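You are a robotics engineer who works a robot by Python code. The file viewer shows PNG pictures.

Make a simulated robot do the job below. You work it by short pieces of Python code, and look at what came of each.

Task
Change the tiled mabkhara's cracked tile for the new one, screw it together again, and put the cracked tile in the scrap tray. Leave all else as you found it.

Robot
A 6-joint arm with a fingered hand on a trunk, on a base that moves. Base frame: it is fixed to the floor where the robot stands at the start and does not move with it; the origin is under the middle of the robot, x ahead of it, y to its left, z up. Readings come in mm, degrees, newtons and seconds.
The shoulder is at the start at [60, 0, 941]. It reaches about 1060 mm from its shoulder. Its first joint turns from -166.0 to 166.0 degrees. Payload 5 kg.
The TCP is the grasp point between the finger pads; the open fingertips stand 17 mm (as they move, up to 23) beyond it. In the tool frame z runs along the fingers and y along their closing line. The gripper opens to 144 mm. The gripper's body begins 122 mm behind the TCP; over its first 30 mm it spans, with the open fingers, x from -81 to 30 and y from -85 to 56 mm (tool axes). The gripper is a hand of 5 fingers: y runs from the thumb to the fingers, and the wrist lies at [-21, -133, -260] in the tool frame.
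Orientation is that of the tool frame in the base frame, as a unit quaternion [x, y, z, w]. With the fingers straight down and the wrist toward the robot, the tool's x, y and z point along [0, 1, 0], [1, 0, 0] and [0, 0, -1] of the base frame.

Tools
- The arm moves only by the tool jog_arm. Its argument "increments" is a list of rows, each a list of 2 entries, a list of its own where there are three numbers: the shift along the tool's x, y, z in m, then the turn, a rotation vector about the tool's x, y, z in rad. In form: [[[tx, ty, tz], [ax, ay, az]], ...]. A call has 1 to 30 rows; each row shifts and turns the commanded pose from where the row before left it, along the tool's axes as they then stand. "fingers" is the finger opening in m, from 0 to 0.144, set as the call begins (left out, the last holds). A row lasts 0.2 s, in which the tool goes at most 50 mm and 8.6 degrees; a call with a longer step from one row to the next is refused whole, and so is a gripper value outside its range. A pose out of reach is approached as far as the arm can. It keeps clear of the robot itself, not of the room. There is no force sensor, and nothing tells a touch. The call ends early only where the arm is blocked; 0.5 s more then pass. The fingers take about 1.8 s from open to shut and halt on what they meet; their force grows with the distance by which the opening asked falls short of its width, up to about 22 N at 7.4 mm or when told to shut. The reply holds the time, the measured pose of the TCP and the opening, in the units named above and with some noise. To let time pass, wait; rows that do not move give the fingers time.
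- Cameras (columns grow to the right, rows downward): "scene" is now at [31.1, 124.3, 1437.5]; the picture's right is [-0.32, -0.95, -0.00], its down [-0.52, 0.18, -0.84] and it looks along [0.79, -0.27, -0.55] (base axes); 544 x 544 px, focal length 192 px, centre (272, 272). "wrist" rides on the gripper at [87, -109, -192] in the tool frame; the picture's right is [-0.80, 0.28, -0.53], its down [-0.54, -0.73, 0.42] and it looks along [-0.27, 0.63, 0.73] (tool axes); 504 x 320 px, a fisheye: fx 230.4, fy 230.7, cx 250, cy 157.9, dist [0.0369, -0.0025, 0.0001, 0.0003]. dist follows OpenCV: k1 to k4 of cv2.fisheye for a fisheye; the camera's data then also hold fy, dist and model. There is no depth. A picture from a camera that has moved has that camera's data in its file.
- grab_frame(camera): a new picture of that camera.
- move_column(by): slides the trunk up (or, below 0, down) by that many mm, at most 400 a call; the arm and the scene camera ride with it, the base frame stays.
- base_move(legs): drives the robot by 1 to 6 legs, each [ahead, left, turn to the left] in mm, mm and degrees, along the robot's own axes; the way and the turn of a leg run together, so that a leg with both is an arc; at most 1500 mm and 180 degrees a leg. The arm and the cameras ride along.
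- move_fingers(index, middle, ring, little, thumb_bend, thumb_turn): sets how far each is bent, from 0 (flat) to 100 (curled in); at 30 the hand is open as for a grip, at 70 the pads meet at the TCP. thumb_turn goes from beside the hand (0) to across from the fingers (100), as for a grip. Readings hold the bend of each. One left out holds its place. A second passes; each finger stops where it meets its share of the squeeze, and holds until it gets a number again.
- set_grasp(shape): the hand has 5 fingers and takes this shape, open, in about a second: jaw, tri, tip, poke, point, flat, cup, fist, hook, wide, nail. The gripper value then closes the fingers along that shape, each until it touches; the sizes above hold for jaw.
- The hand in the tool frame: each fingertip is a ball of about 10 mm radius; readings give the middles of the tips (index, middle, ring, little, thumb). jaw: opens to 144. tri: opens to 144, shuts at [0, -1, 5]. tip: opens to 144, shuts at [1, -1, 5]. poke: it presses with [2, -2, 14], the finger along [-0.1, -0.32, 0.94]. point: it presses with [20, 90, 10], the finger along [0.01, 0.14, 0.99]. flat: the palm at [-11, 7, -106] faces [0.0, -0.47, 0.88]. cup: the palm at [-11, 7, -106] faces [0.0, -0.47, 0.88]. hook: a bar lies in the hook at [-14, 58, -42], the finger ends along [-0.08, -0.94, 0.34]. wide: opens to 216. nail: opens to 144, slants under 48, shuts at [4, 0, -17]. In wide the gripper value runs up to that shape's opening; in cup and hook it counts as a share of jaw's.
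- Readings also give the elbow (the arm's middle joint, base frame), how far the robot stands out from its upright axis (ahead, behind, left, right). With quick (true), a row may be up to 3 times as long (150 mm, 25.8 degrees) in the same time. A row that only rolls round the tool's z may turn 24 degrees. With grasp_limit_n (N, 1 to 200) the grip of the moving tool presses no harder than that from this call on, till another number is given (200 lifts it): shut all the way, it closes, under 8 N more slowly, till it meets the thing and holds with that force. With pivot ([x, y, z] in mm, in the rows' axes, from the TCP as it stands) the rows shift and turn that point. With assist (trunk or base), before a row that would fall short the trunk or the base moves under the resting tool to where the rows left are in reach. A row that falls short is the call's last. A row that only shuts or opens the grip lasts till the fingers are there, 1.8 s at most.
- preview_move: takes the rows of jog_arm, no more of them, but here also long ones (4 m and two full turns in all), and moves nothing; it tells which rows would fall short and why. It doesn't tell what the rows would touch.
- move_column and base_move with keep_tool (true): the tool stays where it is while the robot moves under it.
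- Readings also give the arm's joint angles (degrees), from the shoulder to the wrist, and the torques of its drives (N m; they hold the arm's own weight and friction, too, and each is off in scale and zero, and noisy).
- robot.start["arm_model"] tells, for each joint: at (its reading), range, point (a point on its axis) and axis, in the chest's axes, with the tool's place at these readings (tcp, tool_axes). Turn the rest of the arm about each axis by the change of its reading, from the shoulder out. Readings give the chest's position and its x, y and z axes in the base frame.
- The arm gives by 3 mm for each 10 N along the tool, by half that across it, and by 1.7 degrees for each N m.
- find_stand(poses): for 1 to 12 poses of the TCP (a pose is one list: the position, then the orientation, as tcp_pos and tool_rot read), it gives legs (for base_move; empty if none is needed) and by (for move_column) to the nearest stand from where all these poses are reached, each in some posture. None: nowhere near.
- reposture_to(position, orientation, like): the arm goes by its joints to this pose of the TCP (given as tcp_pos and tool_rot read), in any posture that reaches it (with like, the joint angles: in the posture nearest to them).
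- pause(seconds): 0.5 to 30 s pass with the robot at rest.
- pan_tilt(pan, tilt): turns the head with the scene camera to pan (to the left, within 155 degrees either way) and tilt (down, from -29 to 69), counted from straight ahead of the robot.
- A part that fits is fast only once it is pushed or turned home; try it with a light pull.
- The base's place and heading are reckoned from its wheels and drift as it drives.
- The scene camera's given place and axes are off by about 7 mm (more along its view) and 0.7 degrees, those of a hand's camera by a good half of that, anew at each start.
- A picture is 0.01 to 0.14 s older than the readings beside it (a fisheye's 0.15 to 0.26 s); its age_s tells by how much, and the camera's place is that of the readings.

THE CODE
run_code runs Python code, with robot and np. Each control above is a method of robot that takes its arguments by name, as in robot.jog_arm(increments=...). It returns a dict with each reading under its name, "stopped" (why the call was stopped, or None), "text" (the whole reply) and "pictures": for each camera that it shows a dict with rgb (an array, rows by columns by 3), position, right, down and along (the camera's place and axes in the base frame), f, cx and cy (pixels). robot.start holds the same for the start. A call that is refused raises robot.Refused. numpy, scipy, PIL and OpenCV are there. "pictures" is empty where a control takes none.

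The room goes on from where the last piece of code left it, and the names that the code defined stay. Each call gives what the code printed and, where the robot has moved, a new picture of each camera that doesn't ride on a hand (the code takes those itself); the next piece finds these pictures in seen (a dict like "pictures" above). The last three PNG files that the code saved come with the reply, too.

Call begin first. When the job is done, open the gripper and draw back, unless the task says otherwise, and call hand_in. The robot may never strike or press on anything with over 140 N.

Request:
begin()

```text
The code runs in /workdir/runs/start0.
time_s: 0.0
tcp_pos: [390.4, -372.1, 1021.3]
tool_rot: [0.707, 0.707, 0.0, 0.0]
width: 143.5
shape: jaw
bend: [30.0, 30.0, 30.0, 30.0, 30.0, 97.0]
fingertips: [[9.6, 82.0, 4.6], [-15.3, 82.0, 5.7], [-38.9, 82.8, 0.4], [-61.1, 80.5, -26.0], [-0.2, -83.1, 2.6]]
joint angles: [63.4, -2.0, 0.0, 99.5, 12.4, 80.7, -95.7]
joint torques: [-1.19, -19.0, 1.93, -17.1, 2.34, 0.18, 0.07]
elbow: [70.4, -24.8, 1295.2]
trunk travel left (down, up): [-350.0, 240.0]
robot x, y, heading: [-2.4, 0.4, 0.2]
stands out: [498.0, 319.0, 319.0, 460.0]
chest position: [0.1, -0.6, 940.6]
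chest axes: [[1.0, 0.0, -0.0002], [0.0, 1.0, 0.0005], [0.0002, -0.0005, 1.0]]
head pan, tilt: [-18.7, 33.1]
at 0 s; pictures: scene
```

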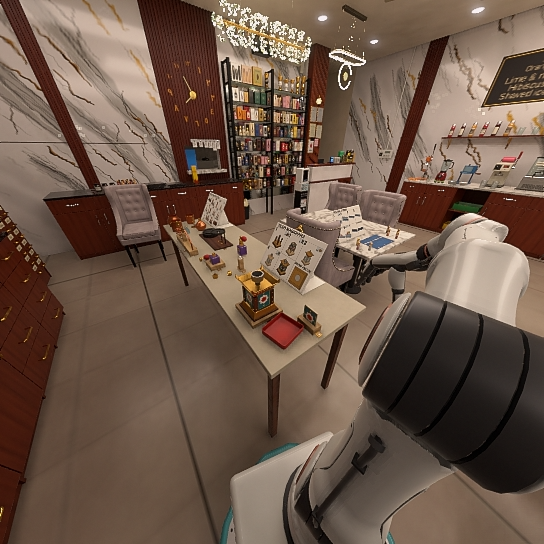

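```python
import pprint
from PIL import Image
s=robot.start
pprint.pprint({k:v for k,v in s.items() if k not in('pictures','text')})
print(s['pictures'].keys())
p=s['pictures']['scene']
print({k:v for k,v in p.items() if k!='rgb'})
im=Image.fromarray(p['rgb'])
im.crop((160,180,380,400)).resize((1100,1100),Image.LANCZOS).save('a.png')
r=robot.grab_frame(camera='wrist')
print(r['text'])
w=r['pictures']['wrist']
print({k:v for k,v in w.items() if k!='rgb'})
Image.fromarray(w['rgb']).resize((1008,640),Image.LANCZOS).save('b.png')
```

```text
{'arm_model': {'at': [63.39, -2.02, 0.0, 99.51, 12.36, 80.68, -95.68],
               'axis': [[0.0002, -0.0005, -1.0],
                        [0.8941, 0.4479, 0.0],
                        [0.0, 0.0, 0.0],
                        [0.8941, 0.4479, 0.0],
                        [0.4441, -0.8865, -0.1299],
                        [0.9892, -0.0861, 0.1188],
                        [0.6015, -0.0009, -0.7989]],
               'point': [[59.8, 0.4, -171.4],
                         [59.8, 0.5, 0.3],
                         [58.1, 3.9, 106.3],
                         [71.7, -23.1, 355.2],
                         [132.2, -144.1, 376.9],
                         [256.1, -391.4, 340.7],
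                         [298.3, -391.5, 284.8]],
               'range': [[-164.0, 164.0],
                         [-84.0, 118.0],
                         [0.0, 0.0],
                         [2.0, 147.0],
                         [-164.0, 164.0],
                         [-164.0, 164.0],
                         [-172.0, 172.0]],
               'slides': [False, False, False, False, False, False, False],
               'tcp': [389.4, -370.4, 80.4],
               'tool_axes': [[0.0005, 1.0, -0.0007],
                             [1.0, -0.0005, -0.0004],
                             [-0.0004, -0.0007, -1.0]]},
 'bend': [30.0, 30.0, 30.0, 30.0, 30.0, 97.0],
 'chest axes': [[1.0, 0.0, -0.0002],
                [0.0, 1.0, 0.0005],
                [0.0002, -0.0005, 1.0]],
 'chest position': [0.1, -0.6, 940.6],
 'elbow': [70.4, -24.8, 1295.2],
 'fingertips': [[9.6, 82.0, 4.6],
                [-15.3, 82.0, 5.7],
                [-38.9, 82.8, 0.4],
                [-61.1, 80.5, -26.0],
                [-0.2, -83.1, 2.6]],
 'head pan, tilt': [-18.7, 33.1],
 'joint angles': [63.4, -2.0, 0.0, 99.5, 12.4, 80.7, -95.7],
 'joint torques': [-1.19, -19.0, 1.93, -17.1, 2.34, 0.18, 0.07],
 'robot x, y, heading': [-2.4, 0.4, 0.2],
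 'shape': 'jaw',
 'stands out': [498.0, 319.0, 319.0, 460.0],
 'stopped': None,
 'tcp_pos': [390.4, -372.1, 1021.3],
 'time_s': 0.0,
 'tool_rot': [0.707, 0.707, 0.0, 0.0],
 'trunk travel left (down, up)': [-350.0, 240.0],
 'width': 143.5}
dict_keys(['scene', 'wrist'])
{'position': array([  31.1,  124.3, 1437.5]), 'right': array([-3.200e-01, -9.474e-01, -4.000e-04]), 'down': array([-0.5174,  0.1751, -0.8376]), 'along': array([ 0.7937, -0.2678, -0.5462]), 'f': 191.6, 'cx': 272.0, 'cy': 272.0, 'age_s': 0.025}
taken
{'position': array([ 280.5, -283.2, 1212.2]), 'right': array([ 0.2834, -0.7975,  0.5325]), 'down': array([-0.7271, -0.5408, -0.4229]), 'along': array([ 0.6253, -0.2674, -0.7331]), 'f': 230.4, 'cx': 250.0, 'cy': 157.9, 'fy': 230.7, 'dist': array([ 0.0369, -0.0025,  0.0001,  0.0003]), 'model': 'fisheye', 'age_s': 0.173}
at 0 s; pictures: a.png, b.png
```

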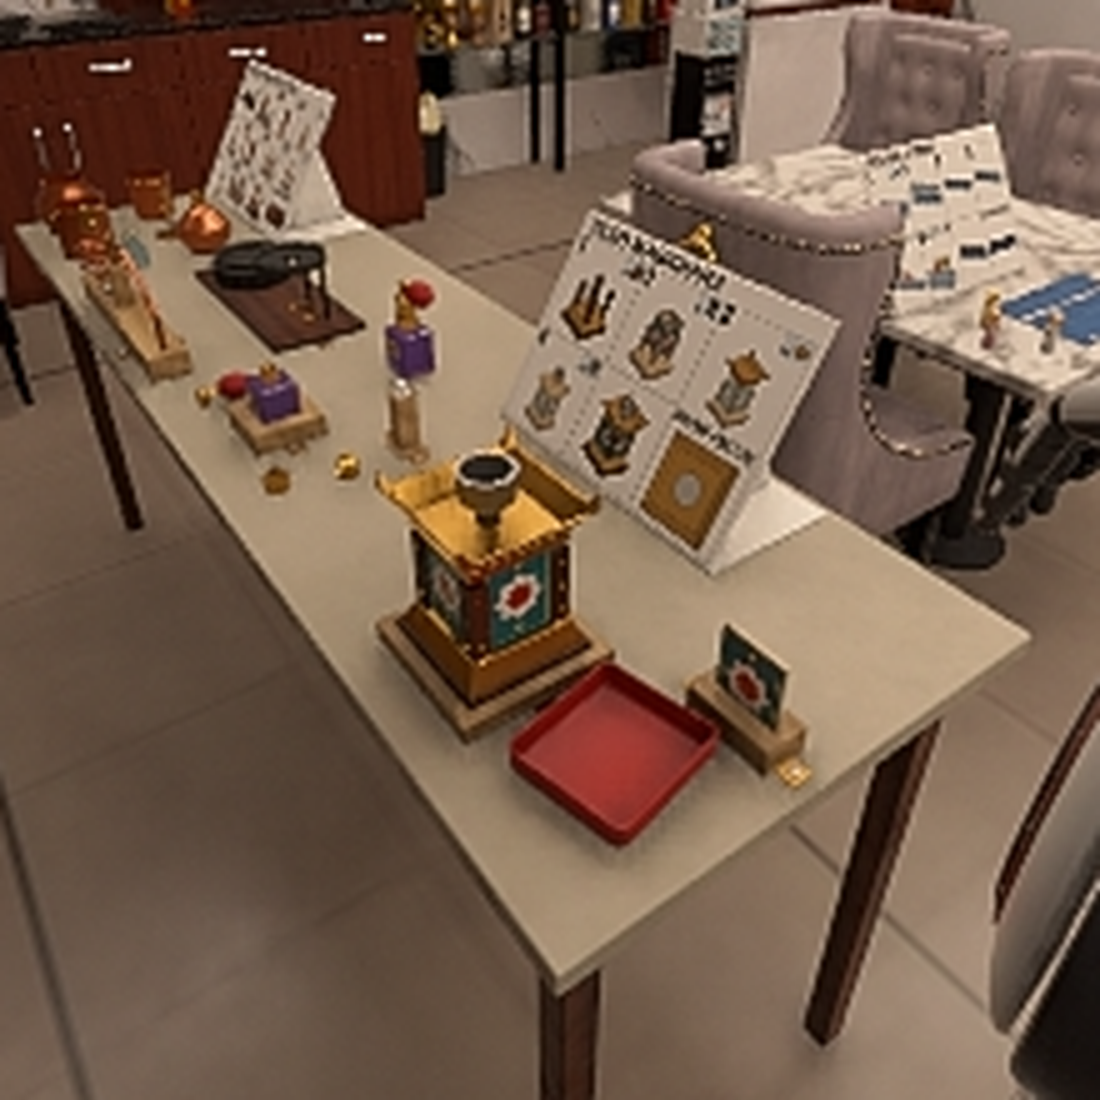

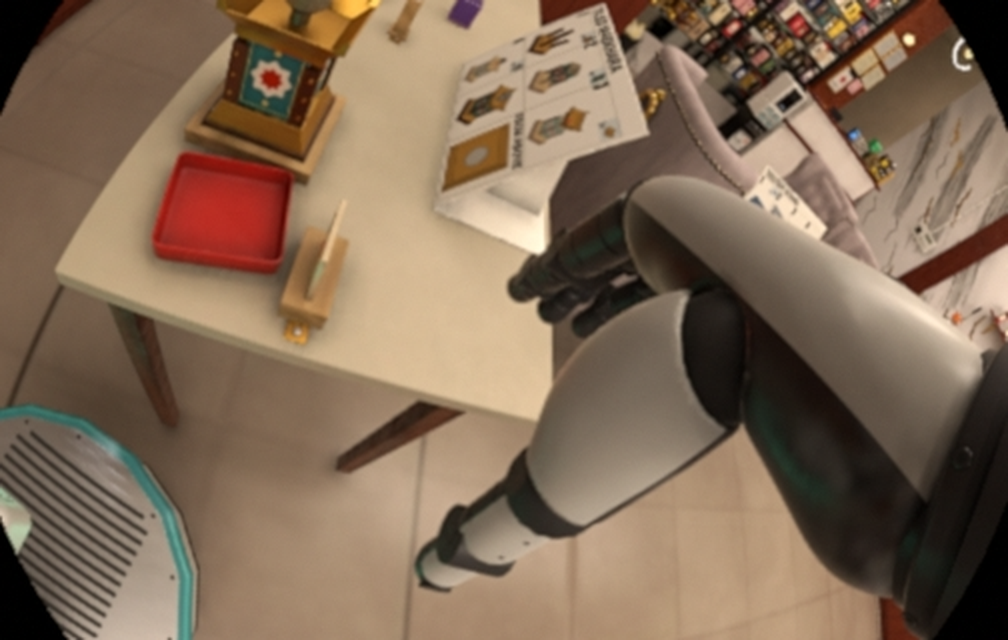

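```python
import cv2
from scipy.spatial.transform import Rotation as Rot
np.set_printoptions(precision=2,suppress=True,linewidth=150)
def camR(c): return np.stack([c['right'],c['down'],c['along']],1)
def ray(c,u,v):
    if c.get('model')=='fisheye':
        x=(u-c['cx'])/c['f']; y=(v-c['cy'])/c['fy']; td=np.hypot(x,y); k=c['dist']; t=td
        for _ in range(20):
            t=td/(1+k[0]*t**2+k[1]*t**4+k[2]*t**6+k[3]*t**8)
        s=np.sin(t)/max(td,1e-9); d=np.array([x*s,y*s,np.cos(t)])
    else:
        d=np.array([(u-c['cx'])/c['f'],(v-c['cy'])/c['f'],1.0])
    d=camR(c)@d
    return np.array(c['position'],float),d/np.linalg.norm(d)
def proj(c,P):
    P=np.asarray(P,float)
    q=(P-c['position'])@camR(c)
    if c.get('model')=='fisheye':
        r=np.hypot(q[...,0],q[...,1]); t=np.arctan2(r,q[...,2]); k=c['dist']
        td=t*(1+k[0]*t**2+k[1]*t**4+k[2]*t**6+k[3]*t**8); s=td/np.maximum(r,1e-9)
        return np.stack([c['cx']+c['f']*q[...,0]*s,c['cy']+c['fy']*q[...,1]*s],-1)
    return np.stack([c['cx']+c['f']*q[...,0]/q[...,2],c['cy']+c['f']*q[...,1]/q[...,2]],-1)
def onz(c,u,v,z):
    o,d=ray(c,u,v); return o+d*(z-o[2])/d[2]
def tri(*obs):
    A=np.zeros((3,3));b=np.zeros(3);L=[]
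    for c,u,v in obs:
        o,d=ray(c,u,v);M=np.eye(3)-np.outer(d,d);A+=M;b+=M@o;L.append((o,M))
    P=np.linalg.solve(A,b)
    return P,np.array([np.linalg.norm(M@(P-o)) for o,M in L])
def view(c,P,f=900,size=(900,900),up=(0,0,1),name=None):
    # virtual pinhole view toward P, upright
    o=np.array(c['position'],float); a=np.array(P,float)-o; a/=np.linalg.norm(a)
    r=np.cross(a,up); r/=np.linalg.norm(r); d=np.cross(a,r)
    W,H=size; uu,vv=np.meshgrid(np.arange(W),np.arange(H))
    D=a+((uu-W/2)/f)[...,None]*r+((vv-H/2)/f)[...,None]*d
    m=proj(c,o+D*100).astype(np.float32)
    img=cv2.remap(c['rgb'],m[...,0],m[...,1],cv2.INTER_CUBIC)
    if name: Image.fromarray(img).save(name)
    return dict(rgb=img,position=o,right=r,down=d,along=a,f=f,cx=W/2,cy=H/2)
S0=p;W0=w
def sc(x,y): return (S0,160+x/5,180+y/5)
def wc(x,y): return (W0,x/2,y/2)
print('corner near',tri(sc(560,980),wc(57,272)))
print('corner far',tri(sc(1030,637),wc(553,415)))
print('tray c',tri(sc(618,830),wc(155,250)))
print('mab base',tri(sc(467,730),wc(187,130)),tri(sc(612,650),wc(307,172)))
print('gold',tri(sc(795,772),wc(297,332)))
print('tile top',tri(sc(728,625),wc(345,200)),tri(sc(790,665),wc(325,260)))
print('sign',tri(sc(712,572),wc(436,208)),tri(sc(838,320),wc(648,135)),tri(sc(592,210),wc(604,4)))
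```

```text
corner near (array([387.96,   6.73, 750.54]), array([4.52, 4.52]))
corner far (array([ 592.23, -590.96,  722.26]), array([7.74, 7.74]))
tray c (array([469.14, -72.02, 774.48]), array([0.07, 0.07]))
mab base (array([612.5 ,  17.06, 774.84]), array([4.73, 4.73])) (array([ 659.44, -139.26,  780.22]), array([4.88, 4.88]))
gold (array([ 490.51, -244.98,  754.72]), array([3.22, 3.22]))
tile top (array([ 582.5 , -215.44,  860.56]), array([7.01, 7.01])) (array([ 512.76, -237.42,  865.03]), array([2.64, 2.64]))
sign (array([ 761.38, -299.06,  755.94]), array([5.66, 5.66])) (array([ 801.2 , -440.58, 1021.88]), array([4.81, 4.81])) (array([1195.53, -315.34, 1026.86]), array([5.19, 5.19]))
at 0 s; pictures: none, as the robot has not moved
```

```python
from scipy.spatial.transform import Slerp
ST={}
def upd(r):
    ST.update({k:v for k,v in r.items() if k not in('pictures',)})
    return r
upd(robot.start)
def pose(): return np.array(ST['tcp_pos'],float),Rot.from_quat(ST['tool_rot'])
CMD=[*pose()]
def sync():
    CMD[0],CMD[1]=pose()
def down(yaw=0):  # fingers down, tool y along heading yaw
    return Rot.from_euler('z',yaw,degrees=True)*Rot.from_quat([2**-.5,2**-.5,0,0])
def mkrows(wps,step=30,astep=6,start=None):
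    p0,R0=start if start else CMD; rows=[]
    for p1,R1 in wps:
        p1=np.array(p1,float); R1=R0 if R1 is None else R1
        rv=(R0.inv()*R1).as_rotvec()
        n=max(1,int(np.ceil(np.linalg.norm(p1-p0)/step-1e-6)),int(np.ceil(np.degrees(np.linalg.norm(rv))/astep-1e-6)))
        for i in range(n):
            Ri=R0*Rot.from_rotvec(rv*i/n)
            rows.append([(Ri.inv().apply((p1-p0)/n)/1000).tolist(),(rv/n).tolist()])
        p0,R0=p1,R1
    return rows,p0,R0
def status():
    p,R=pose()
    print('t',ST['time_s'],'tcp',p,'err',p-CMD[0],'rot err',np.degrees((R*CMD[1].inv()).as_rotvec()),'w',ST['width'],'J',ST['joint angles'],'stop',ST.get('stopped'))
def path(wps,step=30,astep=6,quiet=False,**kw):
    rows,p1,R1=mkrows(wps,step,astep)
    for i in range(0,len(rows),30):
        r=upd(robot.jog_arm(increments=rows[i:i+30],**kw))
        if r['stopped']:
            print('STOPPED',r['text']); sync(); return False
    CMD[0],CMD[1]=p1,R1
    if not quiet: status()
    return True
def go(p,R=None,**kw): return path([(p,R)],**kw)
def prev(wps,start=None):
    rows,_,_=mkrows(wps,400,60,start)
    r=robot.preview_move(increments=rows); print(r['text']); return r
def snap(cam='wrist',name=None,s=2):
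    if cam=='wrist': upd(robot.pause(seconds=0.5))
    r=robot.grab_frame(camera=cam); c=r['pictures'][cam]
    if name:
        im=Image.fromarray(c['rgb']); im.resize((im.width*s,im.height*s),Image.LANCZOS).save(name)
    return c
prev([((390,-372,1150),down(0)),((700,-200,1150),down(0))])
go((390,-372,1150),down(0))
go((650,-200,1150),down(0))
W1=snap(name='a.png')
print(ST['text'])
```

```text
every row is in reach
fingertips at the last pose, as now bent (base frame): [[780.0, -190.0, 1144.0], [781.0, -215.0, 1143.0], [782.0, -238.0, 1149.0], [779.0, -260.0, 1175.0], [616.0, -199.0, 1146.0]]
t 1.5 tcp [ 391.3 -372.4 1150.7] err [ 1.3 -0.4  0.7] rot err [0. 0. 0.] w 143.5 J [63.4, 0.9, 0.0, 77.9, 1.6, 100.7, -93.1] stop None
t 4.9 tcp [ 649.1 -199.1 1150.6] err [-0.9  0.9  0.6] rot err [0. 0. 0.] w 144.0 J [25.9, 12.5, 0.0, 64.0, -7.7, 83.1, -50.7] stop None
time_s: 5.4
tcp_pos: [649.2, -199.2, 1150.6]
tool_rot: [0.707, 0.707, 0.0, 0.0]
width: 144.0
shape: jaw
bend: [30.0, 30.0, 30.0, 30.0, 30.0, 97.0]
fingertips: [[9.6, 82.0, 4.6], [-15.3, 82.0, 5.7], [-38.9, 82.8, 0.4], [-61.4, 79.5, -26.7], [-0.2, -83.1, 2.6]]
joint angles: [25.9, 12.5, 0.0, 64.0, -7.7, 83.1, -50.7]
joint torques: [-1.44, -25.13, 2.01, -17.34, 1.18, -1.34, 0.09]
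elbow: [163.4, -50.9, 1275.5]
trunk travel left (down, up): [-350.0, 240.0]
robot x, y, heading: [-2.4, 0.4, 0.2]
stands out: [756.0, 319.0, 319.0, 319.0]
chest position: [0.4, -0.2, 941.0]
chest axes: [[1.0, 0.0, -0.001], [0.0, 1.0, 0.0002], [0.001, -0.0002, 1.0]]
head pan, tilt: [-18.7, 33.1]
at 5 s; pictures: scene, a.png
```

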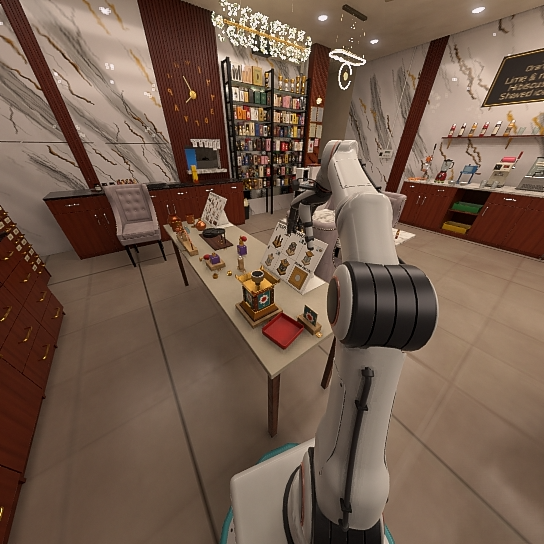

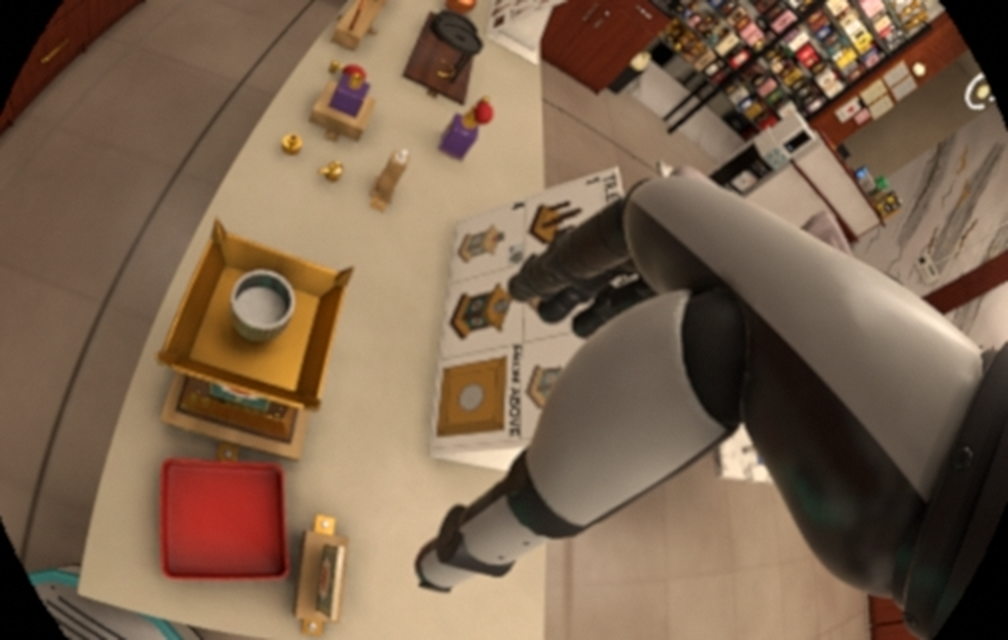

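```python
def w1(x,y): return (W1,x/2,y/2)
print('corner near',tri(sc(560,980),wc(57,272),w1(80,593)))
print('tray c',tri(sc(618,830),wc(155,250),w1(163,574)))
print('cup',tri(sc(488,467),w1(262,300)))
print('crown',tri(sc(378,472),w1(218,222)),tri(sc(510,428),w1(354,267)),tri(sc(600,497),w1(318,407)))
print('sign',tri(sc(712,572),wc(436,208),w1(432,456)),tri(sc(592,210),wc(604,4),w1(616,167)),tri(sc(502,415),wc(464,64),w1(455,222)))
print('gold',tri(sc(795,772),wc(297,332),w1(313,626)))
view(W0,(960,-320,890),f=1400,size=(1100,900),name='a.png')
view(W0,(690,-80,860),f=1600,size=(900,900),name='b.png');
```

```text
corner near (array([389.1 ,   6.12, 748.65]), array([4.59, 4.79, 2.  ]))
tray c (array([467.8 , -71.94, 776.22]), array([0.44, 1.1 , 0.94]))
cup (array([719.64, -39.68, 971.24]), array([1.35, 1.35]))
crown (array([771.34,  49.61, 951.68]), array([0.07, 0.07])) (array([822.87, -88.47, 942.98]), array([1.83, 1.83])) (array([ 673.76, -129.41,  948.63]), array([0.34, 0.34]))
sign (array([ 758.53, -300.7 ,  759.09]), array([6.82, 5.55, 4.87])) (array([1202.44, -316.93, 1026.33]), array([6.65, 3.98, 2.7 ])) (array([1168.08, -174.2 ,  756.37]), array([6.47, 6.22, 1.46]))
gold (array([ 489.89, -246.26,  756.09]), array([3.4 , 3.7 , 2.86]))
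at 5 s; pictures: a.png, b.png
```

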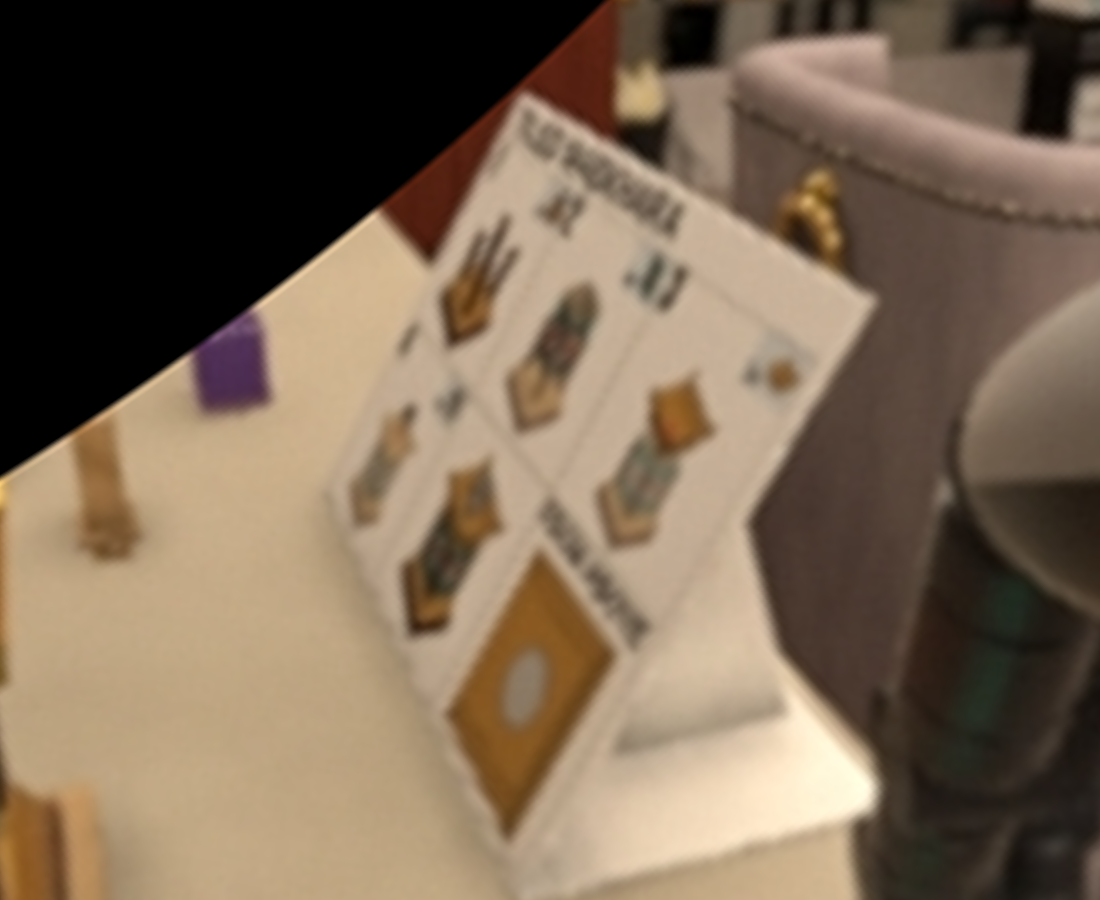

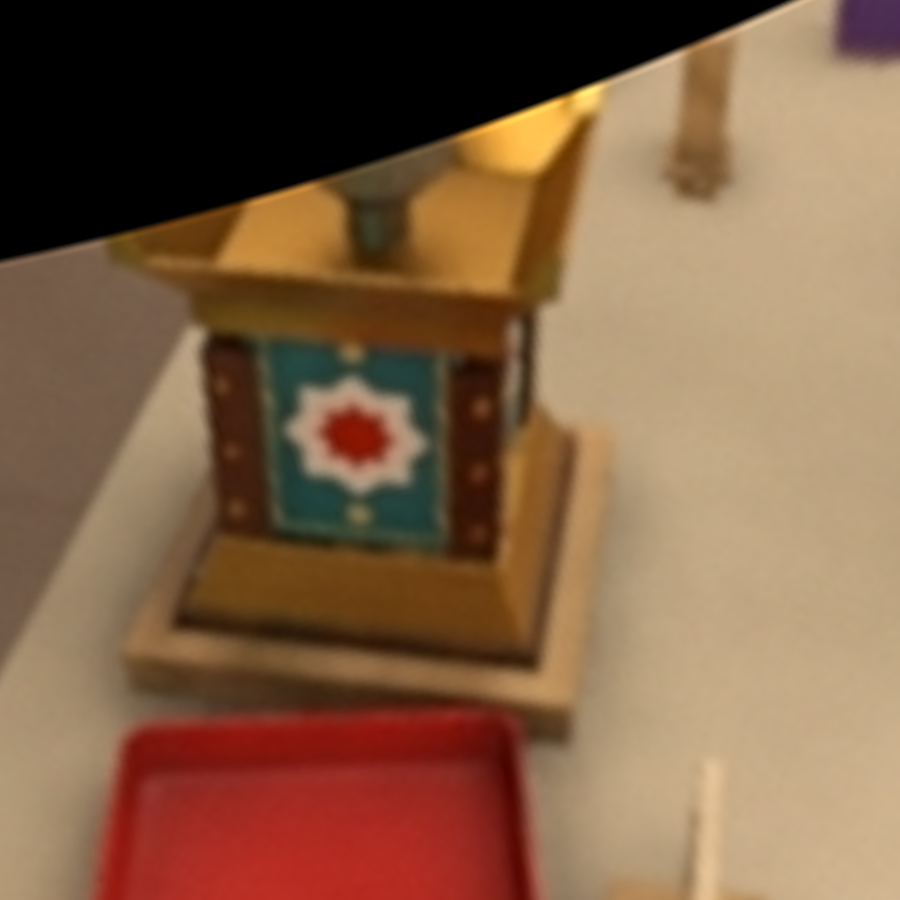

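```python
from scipy.optimize import least_squares
AM=robot.start['arm_model']
AX=np.array(AM['axis']);PT=np.array(AM['point']);AT=np.array(AM['at']);RG=np.array(AM['range'])
IDX=[0,1,3,4,5,6]
def chest():
    return np.array(ST['chest position']),np.array(ST['chest axes']).T
def fk(q,ch=None,pts=False):
    R=np.eye(3);t=np.zeros(3);P=[]
    for i in IDX:
        P.append(R@PT[i]+t)
        Ri=cv2.Rodrigues(AX[i]/np.linalg.norm(AX[i])*np.radians(q[i]-AT[i]))[0]
        t=R@(PT[i]-Ri@PT[i])+t; R=R@Ri
    cp,cR=ch if ch else chest()
    p=cR@(R@np.array(AM['tcp'])+t)+cp; Rt=cR@R@np.array(AM['tool_axes']).T
    if pts: return p,Rt,np.array([cR@x+cp for x in P])
    return p,Rt
def ik(p,R,q0=None,ch=None):
    q0=np.array(ST['joint angles'] if q0 is None else q0,float); Rm=R.as_matrix()
    def f(x):
        q=np.zeros(7);q[IDX]=x;pp,RR=fk(q,ch)
        return np.r_[pp-p,300*cv2.Rodrigues(RR@Rm.T)[0].ravel()]
    lo,hi=RG[IDX,0],RG[IDX,1]
    s=least_squares(f,np.clip(q0[IDX],lo+.01,hi-.01),bounds=(lo,hi),max_nfev=60)
    q=np.zeros(7);q[IDX]=s.x
    return q,np.linalg.norm(s.fun)
print(fk(ST['joint angles']),ST['tcp_pos'])
for yaw in range(0,-181,-20):
    q,e=ik(np.array([720,-40,970]),down(yaw),None if yaw==0 else q);print(yaw,q,round(e,1))
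for yaw in range(0,181,20):
    q,e=ik(np.array([720,-40,970]),down(yaw),None if yaw==0 else q);print(yaw,q,round(e,1))
print(onz(S0,62,312,0),onz(S0,10,544,0),onz(S0,45,400,0),onz(S0,274,437,0),onz(S0,187,287,0),onz(S0,135,267,0))
# camera in tool frame
p,R=pose()
CAMP=R.inv().apply(W1['position']-p); CAMR=R.inv().as_matrix()@camR(W1)
print(CAMP,CAMR)
```

```text
(array([ 647.66, -198.83, 1151.28]), array([[ 0.,  1., -0.],
       [ 1., -0., -0.],
       [-0., -0., -1.]])) [649.2, -199.2, 1150.6]
0 [  6.69  13.43   0.    88.35  -6.55  48.33 -22.56] 0.0
-20 [  1.62  13.     0.    88.9  -29.31  50.8   13.21] 0.0
-40 [ -3.04  15.87   0.    85.15 -47.6   63.49  38.48] 0.0
-60 [ -6.39  21.62   0.    77.28 -59.54  81.4   52.92] 0.0
-80 [ -8.06  29.74   0.    65.44 -68.9  102.1   59.86] 0.0
-100 [ -8.13  40.34   0.    48.77 -80.65 126.8   59.2 ] 0.0
-120 [  -6.96   52.8     0.     27.83 -107.7   164.     41.29] 7.1
-140 [ -4.97  48.88   0.    35.54 -99.36 164.    61.9 ] 43.4
-160 [ -2.21  46.91   0.    39.2  -88.56 164.    82.45] 70.8
-180 [  1.12  46.59   0.    39.68 -76.06 164.   103.42] 84.5
0 [  6.69  13.43   0.    88.35  -6.55  48.33 -22.56] 0.0
20 [ 11.08  17.09   0.    83.53   8.98  57.39 -57.45] 0.0
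40 [ 14.    23.49   0.    74.65  12.91  73.45 -85.15] 0.0
60 [  15.24   32.2     0.     61.73    8.66   93.21 -108.38] 0.0
80 [  14.94   43.71    0.     43.25   -2.32  117.28 -131.52] 0.0
100 [  13.54   61.68    0.     11.75  -29.77  157.27 -167.02] 8.7
120 [  10.4    48.97    0.     35.05  -23.41  140.55 -172.  ] 58.6
140 [   4.86   40.74    0.     49.1   -23.47  126.78 -172.  ] 129.7
160 [  -2.11   33.58    0.     62.16  -28.53  113.87 -172.  ] 198.3
180 [  -9.64   26.82    0.     77.08  -37.47   99.7  -172.  ] 256.3
[2098.53 1734.37    0.  ] [ 442.75 1181.9     0.  ] [1106.89 1387.95    0.  ] [422.13 -19.62   0.  ] [2135.08  514.95    0.  ] [2872.91 1235.37    0.  ]
[  87.6 -108.8 -190.8] [[-0.8  -0.54 -0.27]
 [ 0.28 -0.73  0.63]
 [-0.53  0.42  0.73]]
at 5 s; pictures: none, as the robot has not moved
```

```python
go((450,-200,1170),down(0))
r=upd(robot.base_move(legs=[[-100,340,0]]));print(r['stopped'],r['robot x, y, heading'])
r=upd(robot.base_move(legs=[[590,165,0]]));print(r['stopped'],r['robot x, y, heading'])
upd(robot.pan_tilt(pan=-65,tilt=50));sync()
S1=snap('scene')
view(S1,(720,-40,870),f=1100,name='a.png');
```

```text
t 7.3 tcp [ 448.2 -199.7 1169.7] err [-1.8  0.3 -0.3] rot err [ 0.   -0.16  0.  ] w 144.0 J [41.0, -14.8, 0.0, 91.0, -2.4, 89.8, -67.6] stop None
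None [-99.5, 331.5, 0.2]
None [488.3, 496.9, 0.1]
at 15 s; pictures: scene, a.png
```

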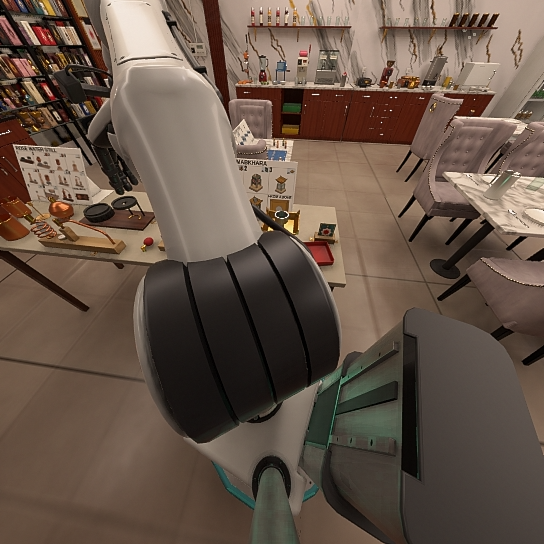

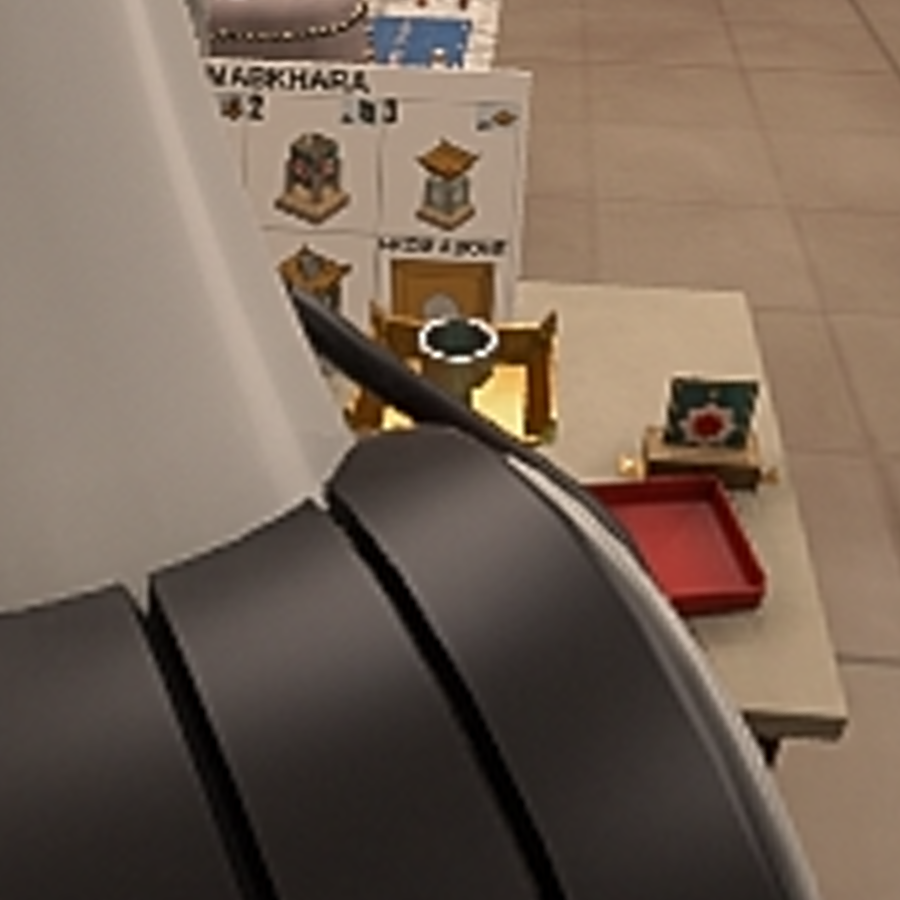

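```python
r=upd(robot.base_move(legs=[[0,0,-73]]));print(r['stopped'],r['robot x, y, heading'])
upd(robot.pan_tilt(pan=-10,tilt=48));sync()
print(ST['text'])
S2=snap('scene')
view(S2,(720,-40,870),f=1100,name='a.png');
W2=snap(name='b.png')
```

```text
None [493.5, 497.7, -74.1]
time_s: 19.9
tcp_pos: [422.6, 10.1, 1168.9]
tool_rot: [0.99, 0.138, 0.0, -0.001]
width: 144.0
shape: jaw
bend: [30.0, 30.0, 30.0, 30.0, 30.0, 97.0]
fingertips: [[9.6, 82.0, 4.6], [-15.3, 82.0, 5.7], [-38.9, 82.8, 0.4], [-61.4, 79.5, -26.7], [-0.2, -83.1, 2.6]]
joint angles: [40.9, -14.6, 0.0, 90.7, -2.6, 90.1, -67.6]
joint torques: [-1.29, -13.3, 1.91, -16.83, 1.73, -0.83, 0.08]
elbow: [529.4, 484.6, 1291.9]
trunk travel left (down, up): [-350.0, 240.0]
robot x, y, heading: [493.5, 497.7, -74.0]
stands out: [556.0, 319.0, 319.0, 319.0]
chest position: [491.8, 496.6, 940.4]
chest axes: [[0.2752, -0.9614, -0.0002], [0.9614, 0.2752, 0.0], [0.0001, -0.0002, 1.0]]
head pan, tilt: [-10.1, 48.0]
at 20 s; pictures: scene, a.png, b.png
```

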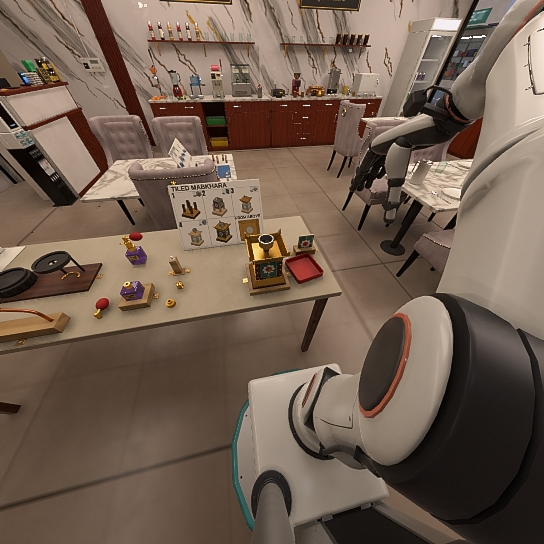

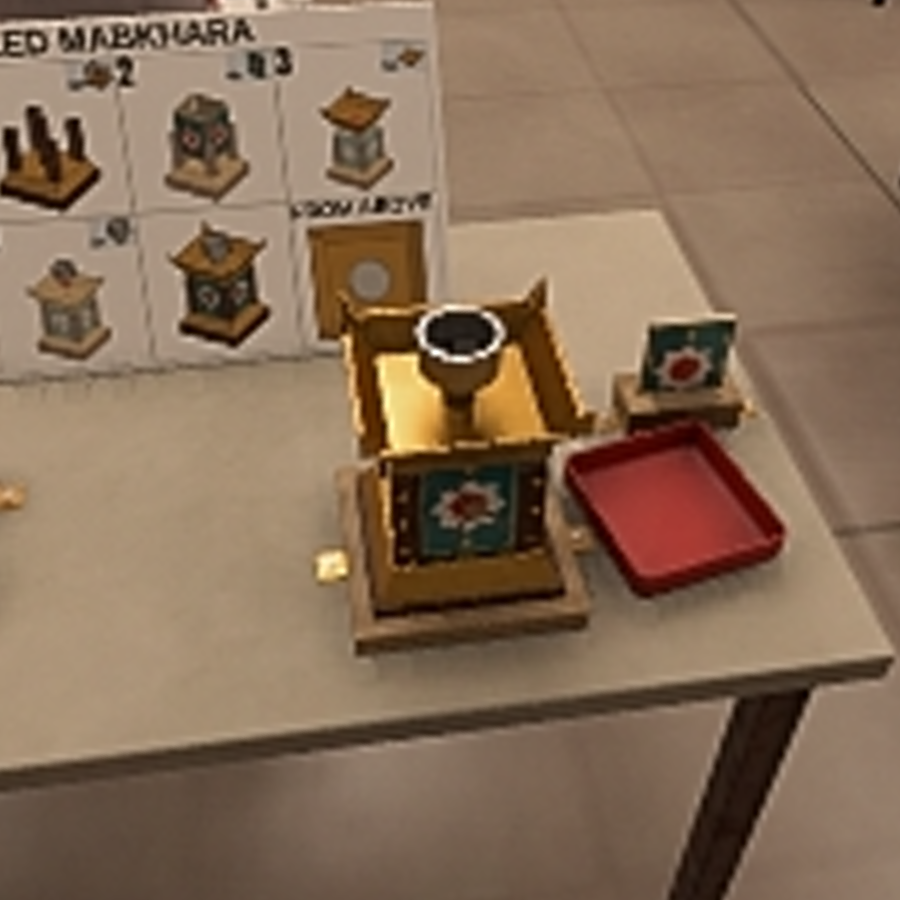

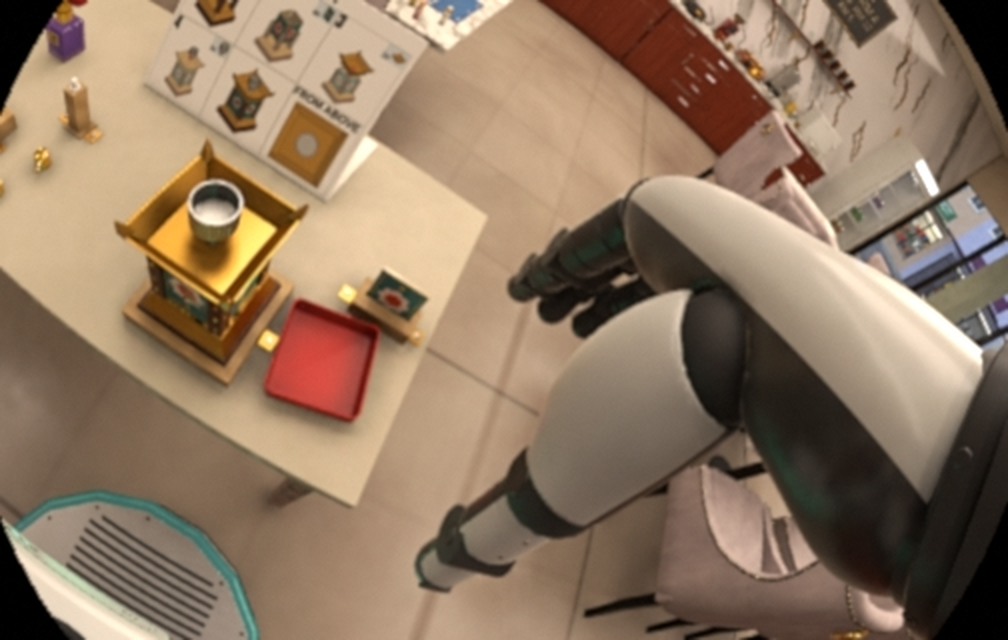

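```python
import itertools
HB=np.array(list(itertools.product(np.linspace(-82,34,4),np.linspace(-94,103,5),np.linspace(-184,16,5))))
def boxd(P,c,h,yaw):
    q=Rot.from_euler('z',-yaw,degrees=True).apply(P-np.array(c)); d=np.abs(q)-np.array(h)
    return np.linalg.norm(np.maximum(d,0),axis=1)+np.minimum(d.max(1),0)
TU=np.array([np.cos(np.radians(17)),np.sin(np.radians(17)),0]);TV=np.array([-TU[1],TU[0],0]);T0=np.array([389,6,0.])
OBS={'table':(T0+TU*1100-TV*315+[0,0,730],(1100,315,22),17),
     'mab':((720,-40,862),(95,95,112),17),'tile':((545,-225,810),(55,25,60),17),'tray':((520,-110,765),(75,75,15),10),
     'perf':(T0+TU*750-TV*170+[0,0,820],(170,150,70),17)}
sn=np.array([TV[0]*.88,TV[1]*.88,.47]); su=np.array([-TV[0]*.47,-TV[1]*.47,.88])
def clear(p,R,q=None,skip=()):
    P=R.apply(HB)+p; rad=np.zeros(len(P))
    P=np.vstack([P,R.apply([[-21,-133,-260],[87,-109,-192],[-21,-90,-200]])+p]); rad=np.r_[rad,60,45,55]
    if q is not None:
        _,_,J=fk(q,pts=True)
        A=np.vstack([np.linspace(J[i],J[i+1],4) for i in (2,3,4)]); P=np.vstack([P,A]); rad=np.r_[rad,np.full(len(A),60)]
    out={k:(boxd(P,*o)-rad).min() for k,o in OBS.items() if k not in skip}
    Q=(P-np.array([982,-308,890]))@np.stack([TU,su,sn],1); d=np.abs(Q+[0,0,50])-[220,158,55]
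    out['sign']=(np.linalg.norm(np.maximum(d,0),axis=1)+np.minimum(d.max(1),0)-rad).min()
    k=min(out,key=out.get); return round(out[k]),k
def lookposes(C,T,uv=(140,158),rolls=range(0,360,15),show=True):
    c=dict(W1); c.update(position=np.zeros(3),right=CAMR[:,0],down=CAMR[:,1],along=CAMR[:,2])
    _,d=ray(c,*uv); a=np.array(T,float)-C; a/=np.linalg.norm(a)
    R0=Rot.align_vectors([a],[d])[0]; out=[]
    for ro in rolls:
        R=Rot.from_rotvec(a*np.radians(ro))*R0; p=np.array(C)-R.apply(CAMP)
        q,e=ik(p,R)
        if e<2:
            cl=clear(p,R,q); out.append((ro,p,R,q,cl))
            if show: print(ro,p.round(),'z',R.apply([0,0,1]),q.round(),cl)
    return out
SC=np.array([982,-308,890.])
L=lookposes(SC+sn*290+[0,0,30],SC)
print()
MC=np.array([720,-40,850.])
L2=lookposes(MC+TV*230+[0,0,120],MC+TV*55)
```

```text
15 [ 905. -298. 1020.] z [-0.18 -0.71 -0.68] [ -18.   25.    0.   81.  112.  -15. -144.] (19, 'sign')
30 [ 882. -293. 1003.] z [-0.13 -0.64 -0.76] [ -16.   23.    0.   86.   98.  -17. -114.] (19, 'sign')
45 [ 863. -284.  981.] z [-0.05 -0.58 -0.81] [-16.  22.   0.  91.  90. -20. -90.] (20, 'sign')
60 [ 851. -271.  956.] z [ 0.04 -0.52 -0.85] [-15.  21.   0.  96.  87. -24. -69.] (22, 'sign')
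75 [ 846. -255.  931.] z [ 0.15 -0.48 -0.86] [-16.  20.   0. 100.  87. -27. -52.] (7, 'mab')
90 [ 849. -238.  907.] z [ 0.27 -0.46 -0.85] [-17.  20.   0. 103.  90. -31. -36.] (-20, 'mab')
105 [ 859. -219.  885.] z [ 0.38 -0.45 -0.81] [-19.  20.   0. 106.  94. -33. -22.] (-38, 'mab')
120 [ 876. -202.  867.] z [ 0.47 -0.46 -0.75] [-21.  21.   0. 107. 100. -35. -10.] (-40, 'mab')
135 [ 898. -187.  854.] z [ 0.56 -0.49 -0.67] [-24.  23.   0. 106. 106. -36.   2.] (-57, 'mab')
150 [ 925. -174.  848.] z [ 0.61 -0.53 -0.58] [-27.  24.   0. 105. 113. -36.  12.] (-66, 'mab')
165 [ 954. -165.  848.] z [ 0.65 -0.59 -0.48] [-29.  26.   0. 102. 121. -36.  22.] (-57, 'mab')
180 [ 983. -161.  854.] z [ 0.65 -0.65 -0.39] [-31.  27.   0.  99. 128. -36.  30.] (-33, 'mab')
195 [1010. -161.  867.] z [ 0.62 -0.72 -0.3 ] [-33.  29.   0.  94. 135. -35.  38.] (-19, 'perf')
210 [1034. -166.  885.] z [ 0.57 -0.79 -0.22] [-34.  30.   0.  90. 142. -35.  46.] (-30, 'perf')
225 [1053. -175.  906.] z [ 0.49 -0.86 -0.16] [-34.  32.   0.  85. 148. -34.  54.] (-44, 'perf')
240 [1065. -188.  931.] z [ 0.39 -0.91 -0.13] [-34.  33.   0.  80. 153. -33.  62.] (-42, 'perf')
255 [1070. -204.  956.] z [ 0.29 -0.95 -0.12] [ -33.   34.    0.   75.  -39.   32. -125.] (-15, 'perf')
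270 [1067. -221.  981.] z [ 0.17 -0.98 -0.13] [ -32.   34.    0.   71.  -35.   31. -115.] (2, 'perf')
285 [1057. -239. 1002.] z [ 0.06 -0.98 -0.17] [ -30.   34.    0.   69.  -33.   29. -103.] (31, 'sign')
300 [1040. -256. 1020.] z [-0.04 -0.97 -0.23] [-28.  34.   0.  67. -31.  26. -90.] (28, 'sign')
315 [1017. -272. 1033.] z [-0.12 -0.95 -0.31] [-26.  33.   0.  67. -32.  24. -74.] (25, 'sign')
330 [ 991. -285. 1040.] z [-0.18 -0.9  -0.4 ] [-24.  31.   0.  69. -36.  20. -55.] (23, 'sign')

0 [681. -53. 942.] z [-0.22 -0.77 -0.59] [ -6. -22.   0. 145. -10. -12. -43.] (-67, 'mab')
15 [654. -53. 931.] z [-0.19 -0.7  -0.68] [ -1. -22.   0. 147. -11. -16. -28.] (-61, 'mab')
270 [813.  27. 887.] z [ 0.19 -0.97 -0.15] [-33. -14.   0. 145. -93.  15. -46.] (-40, 'mab')
285 [803.   8. 909.] z [ 0.07 -0.98 -0.18] [-30. -16.   0. 144. -96.  11. -30.] (-56, 'mab')
300 [787. -10. 927.] z [-0.03 -0.97 -0.24] [ -25.  -17.    0.  142. -106.    8.   -6.] (-51, 'mab')
315 [765. -26. 940.] z [-0.11 -0.94 -0.32] [ -21.  -19.    0.  142.   51.   -6. -145.] (-59, 'mab')
330 [739. -39. 947.] z [-0.17 -0.9  -0.4 ] [-16. -20.   0. 142.  17.  -6. -98.] (-64, 'mab')
345 [711. -48. 948.] z [-0.21 -0.84 -0.5 ] [-11. -21.   0. 143.  -3.  -9. -65.] (-63, 'mab')
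at 20 s; pictures: none, as the robot has not moved
```

```python
def check(wps,skip=(),step=25,astep=5,verbose=False):
    p0,R0=CMD; q=np.array(ST['joint angles']); worst=(1e9,);dq=0
    for p1,R1 in wps:
        p1=np.array(p1,float);R1=R0 if R1 is None else R1; rv=(R0.inv()*R1).as_rotvec()
        n=max(1,int(np.linalg.norm(p1-p0)/step)+1,int(np.degrees(np.linalg.norm(rv))/astep)+1)
        for i in range(1,n+1):
            p=p0+(p1-p0)*i/n;R=R0*Rot.from_rotvec(rv*i/n); qn,e=ik(p,R,q); dq=max(dq,np.abs(qn-q).max()); q=qn
            c=clear(p,R,q,skip)
            if e>2: print('unreach',p,e,q)
            if c[0]<worst[0]: worst=(*c,p.round())
        if verbose: print(p1,q.round(),clear(p,R,q,skip))
        p0,R0=p1,R1
    print('worst',worst,'max dq',round(dq,1),'end q',q.round())
    return worst[0]
L=lookposes(SC+sn*300+[0,0,90],SC+[0,0,10],rolls=range(-30,60,10))
```

```text
-30 [1005. -264. 1073.] z [-0.15 -0.89 -0.43] [-25.  34.   0.  57. -23.  40. -86.] (54, 'sign')
-20 [ 987. -273. 1076.] z [-0.19 -0.85 -0.49] [-23.  33.   0.  58. -24.  38. -75.] (52, 'sign')
-10 [ 968. -279. 1077.] z [-0.22 -0.81 -0.55] [-22.  31.   0.  60. -25.  35. -64.] (49, 'sign')
0 [ 949. -283. 1075.] z [-0.23 -0.76 -0.61] [-21.  29.   0.  63. -27.  32. -51.] (49, 'sign')
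10 [ 929. -285. 1070.] z [-0.23 -0.71 -0.67] [-19.  28.   0.  67. -31.  30. -38.] (47, 'sign')
20 [ 910. -285. 1063.] z [-0.22 -0.66 -0.72] [-18.  26.   0.  70. -35.  28. -23.] (46, 'sign')
30 [ 893. -282. 1054.] z [-0.2  -0.6  -0.77] [-17.  24.   0.  74. -41.  26.  -8.] (46, 'sign')
40 [ 877. -277. 1043.] z [-0.16 -0.55 -0.82] [-16.  22.   0.  78. -47.  25.   8.] (46, 'sign')
50 [ 863. -270. 1030.] z [-0.11 -0.5  -0.86] [-16.  20.   0.  82. -54.  25.  25.] (48, 'sign')
at 20 s; pictures: none, as the robot has not moved
```

```python
_,p,R,_,_=L[4]
wp=[((800,-120,1170),R),(p+[0,0,30],R),(p,R)]
if check(wp,verbose=True)>30:
    path(wp)
    W3=snap(name='b.png')
    view(W3,SC,f=750,size=(1200,900),name='a.png');
```

```text
[ 800. -120. 1170.] [-18.  -8.   0.  96. -26.  35. -46.] (150, 'mab')
[ 929.13 -285.25 1100.45] [-19.  28.   0.  62. -29.  35. -43.] (64, 'sign')
[ 929.13 -285.25 1070.45] [-19.  28.   0.  67. -31.  30. -38.] (47, 'sign')
worst (47, 'sign', array([ 929., -285., 1070.])) max dq 5.6 end q [-19.  28.   0.  67. -31.  30. -38.]
t 26.2 tcp [ 927.2 -285.5 1073.4] err [-1.93 -0.25  2.95] rot err [ 0.13 -0.17 -0.09] w 144.0 J [-19.2, 27.5, 0.0, 66.1, -30.2, 30.5, -38.5] stop None
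at 27 s; pictures: scene, b.png, a.png
```

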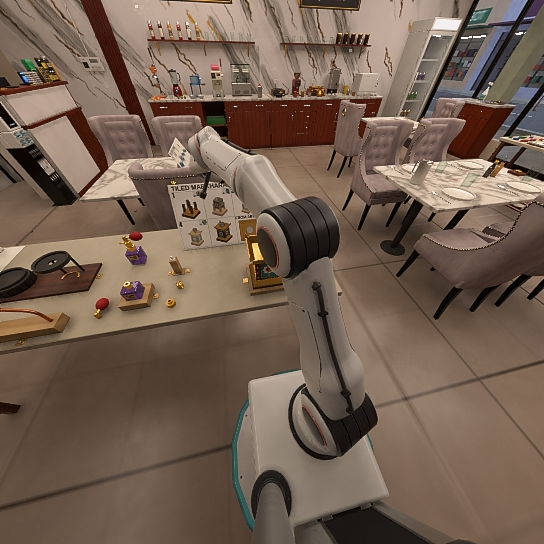

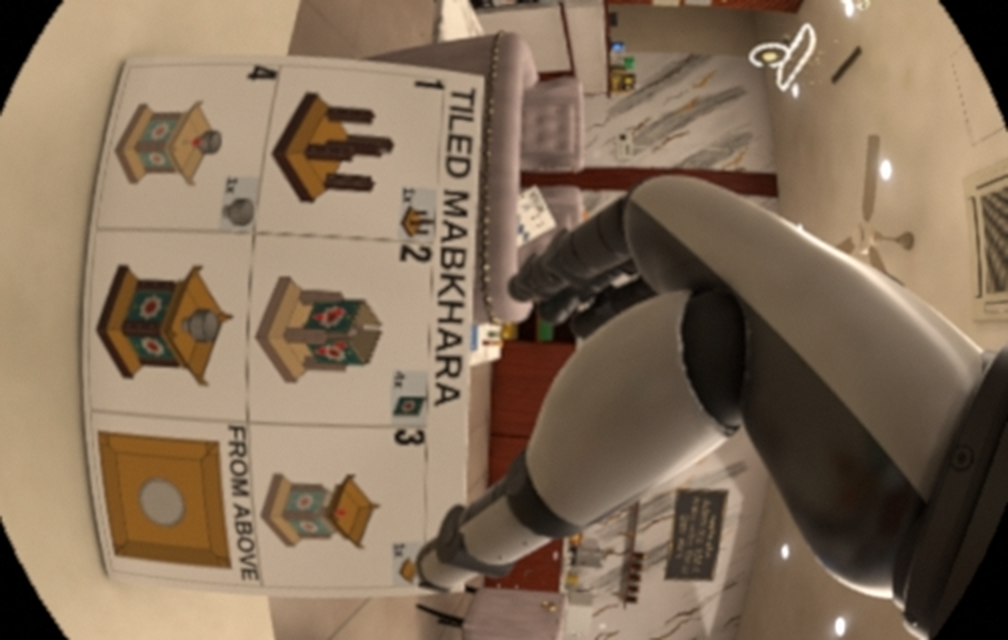

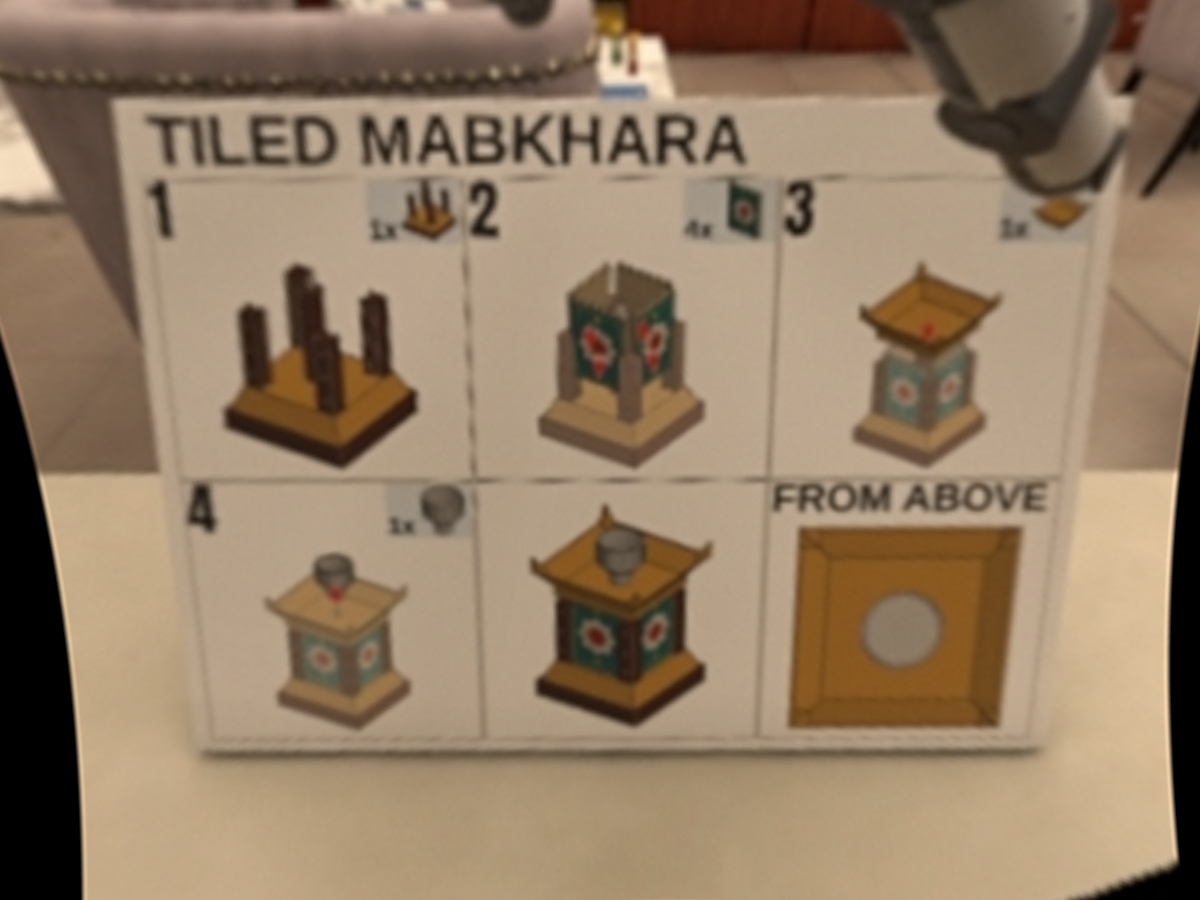

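```python
print('front')
for uv in [(70,160),(110,70),(110,250)]:
    print(uv)
    for o in lookposes(MC+TV*250+[0,0,120],MC+TV*55,uv=uv,show=False):
        if o[4][0]>15: print(o[0],o[1].round(),o[2].apply([0,0,1]),o[3].round(),o[4])
print('left')
for uv in [(70,160),(110,70),(110,250)]:
    print(uv)
    for o in lookposes(MC+TU*240-TV*60+[0,0,170],MC+TU*55,uv=uv,show=False):
        if o[4][0]>15: print(o[0],o[1].round(),o[2].apply([0,0,1]),o[3].round(),o[4])
```

```text
front
(70, 160)
(110, 70)
(110, 250)
left
(70, 160)
135 [ 733.  -60. 1032.] [-0.88  0.32 -0.36] [ -31.   40.    0.   61. -126.  148.  -28.] (19, 'mab')
(110, 70)
(110, 250)
at 27 s; pictures: none, as the robot has not moved
```

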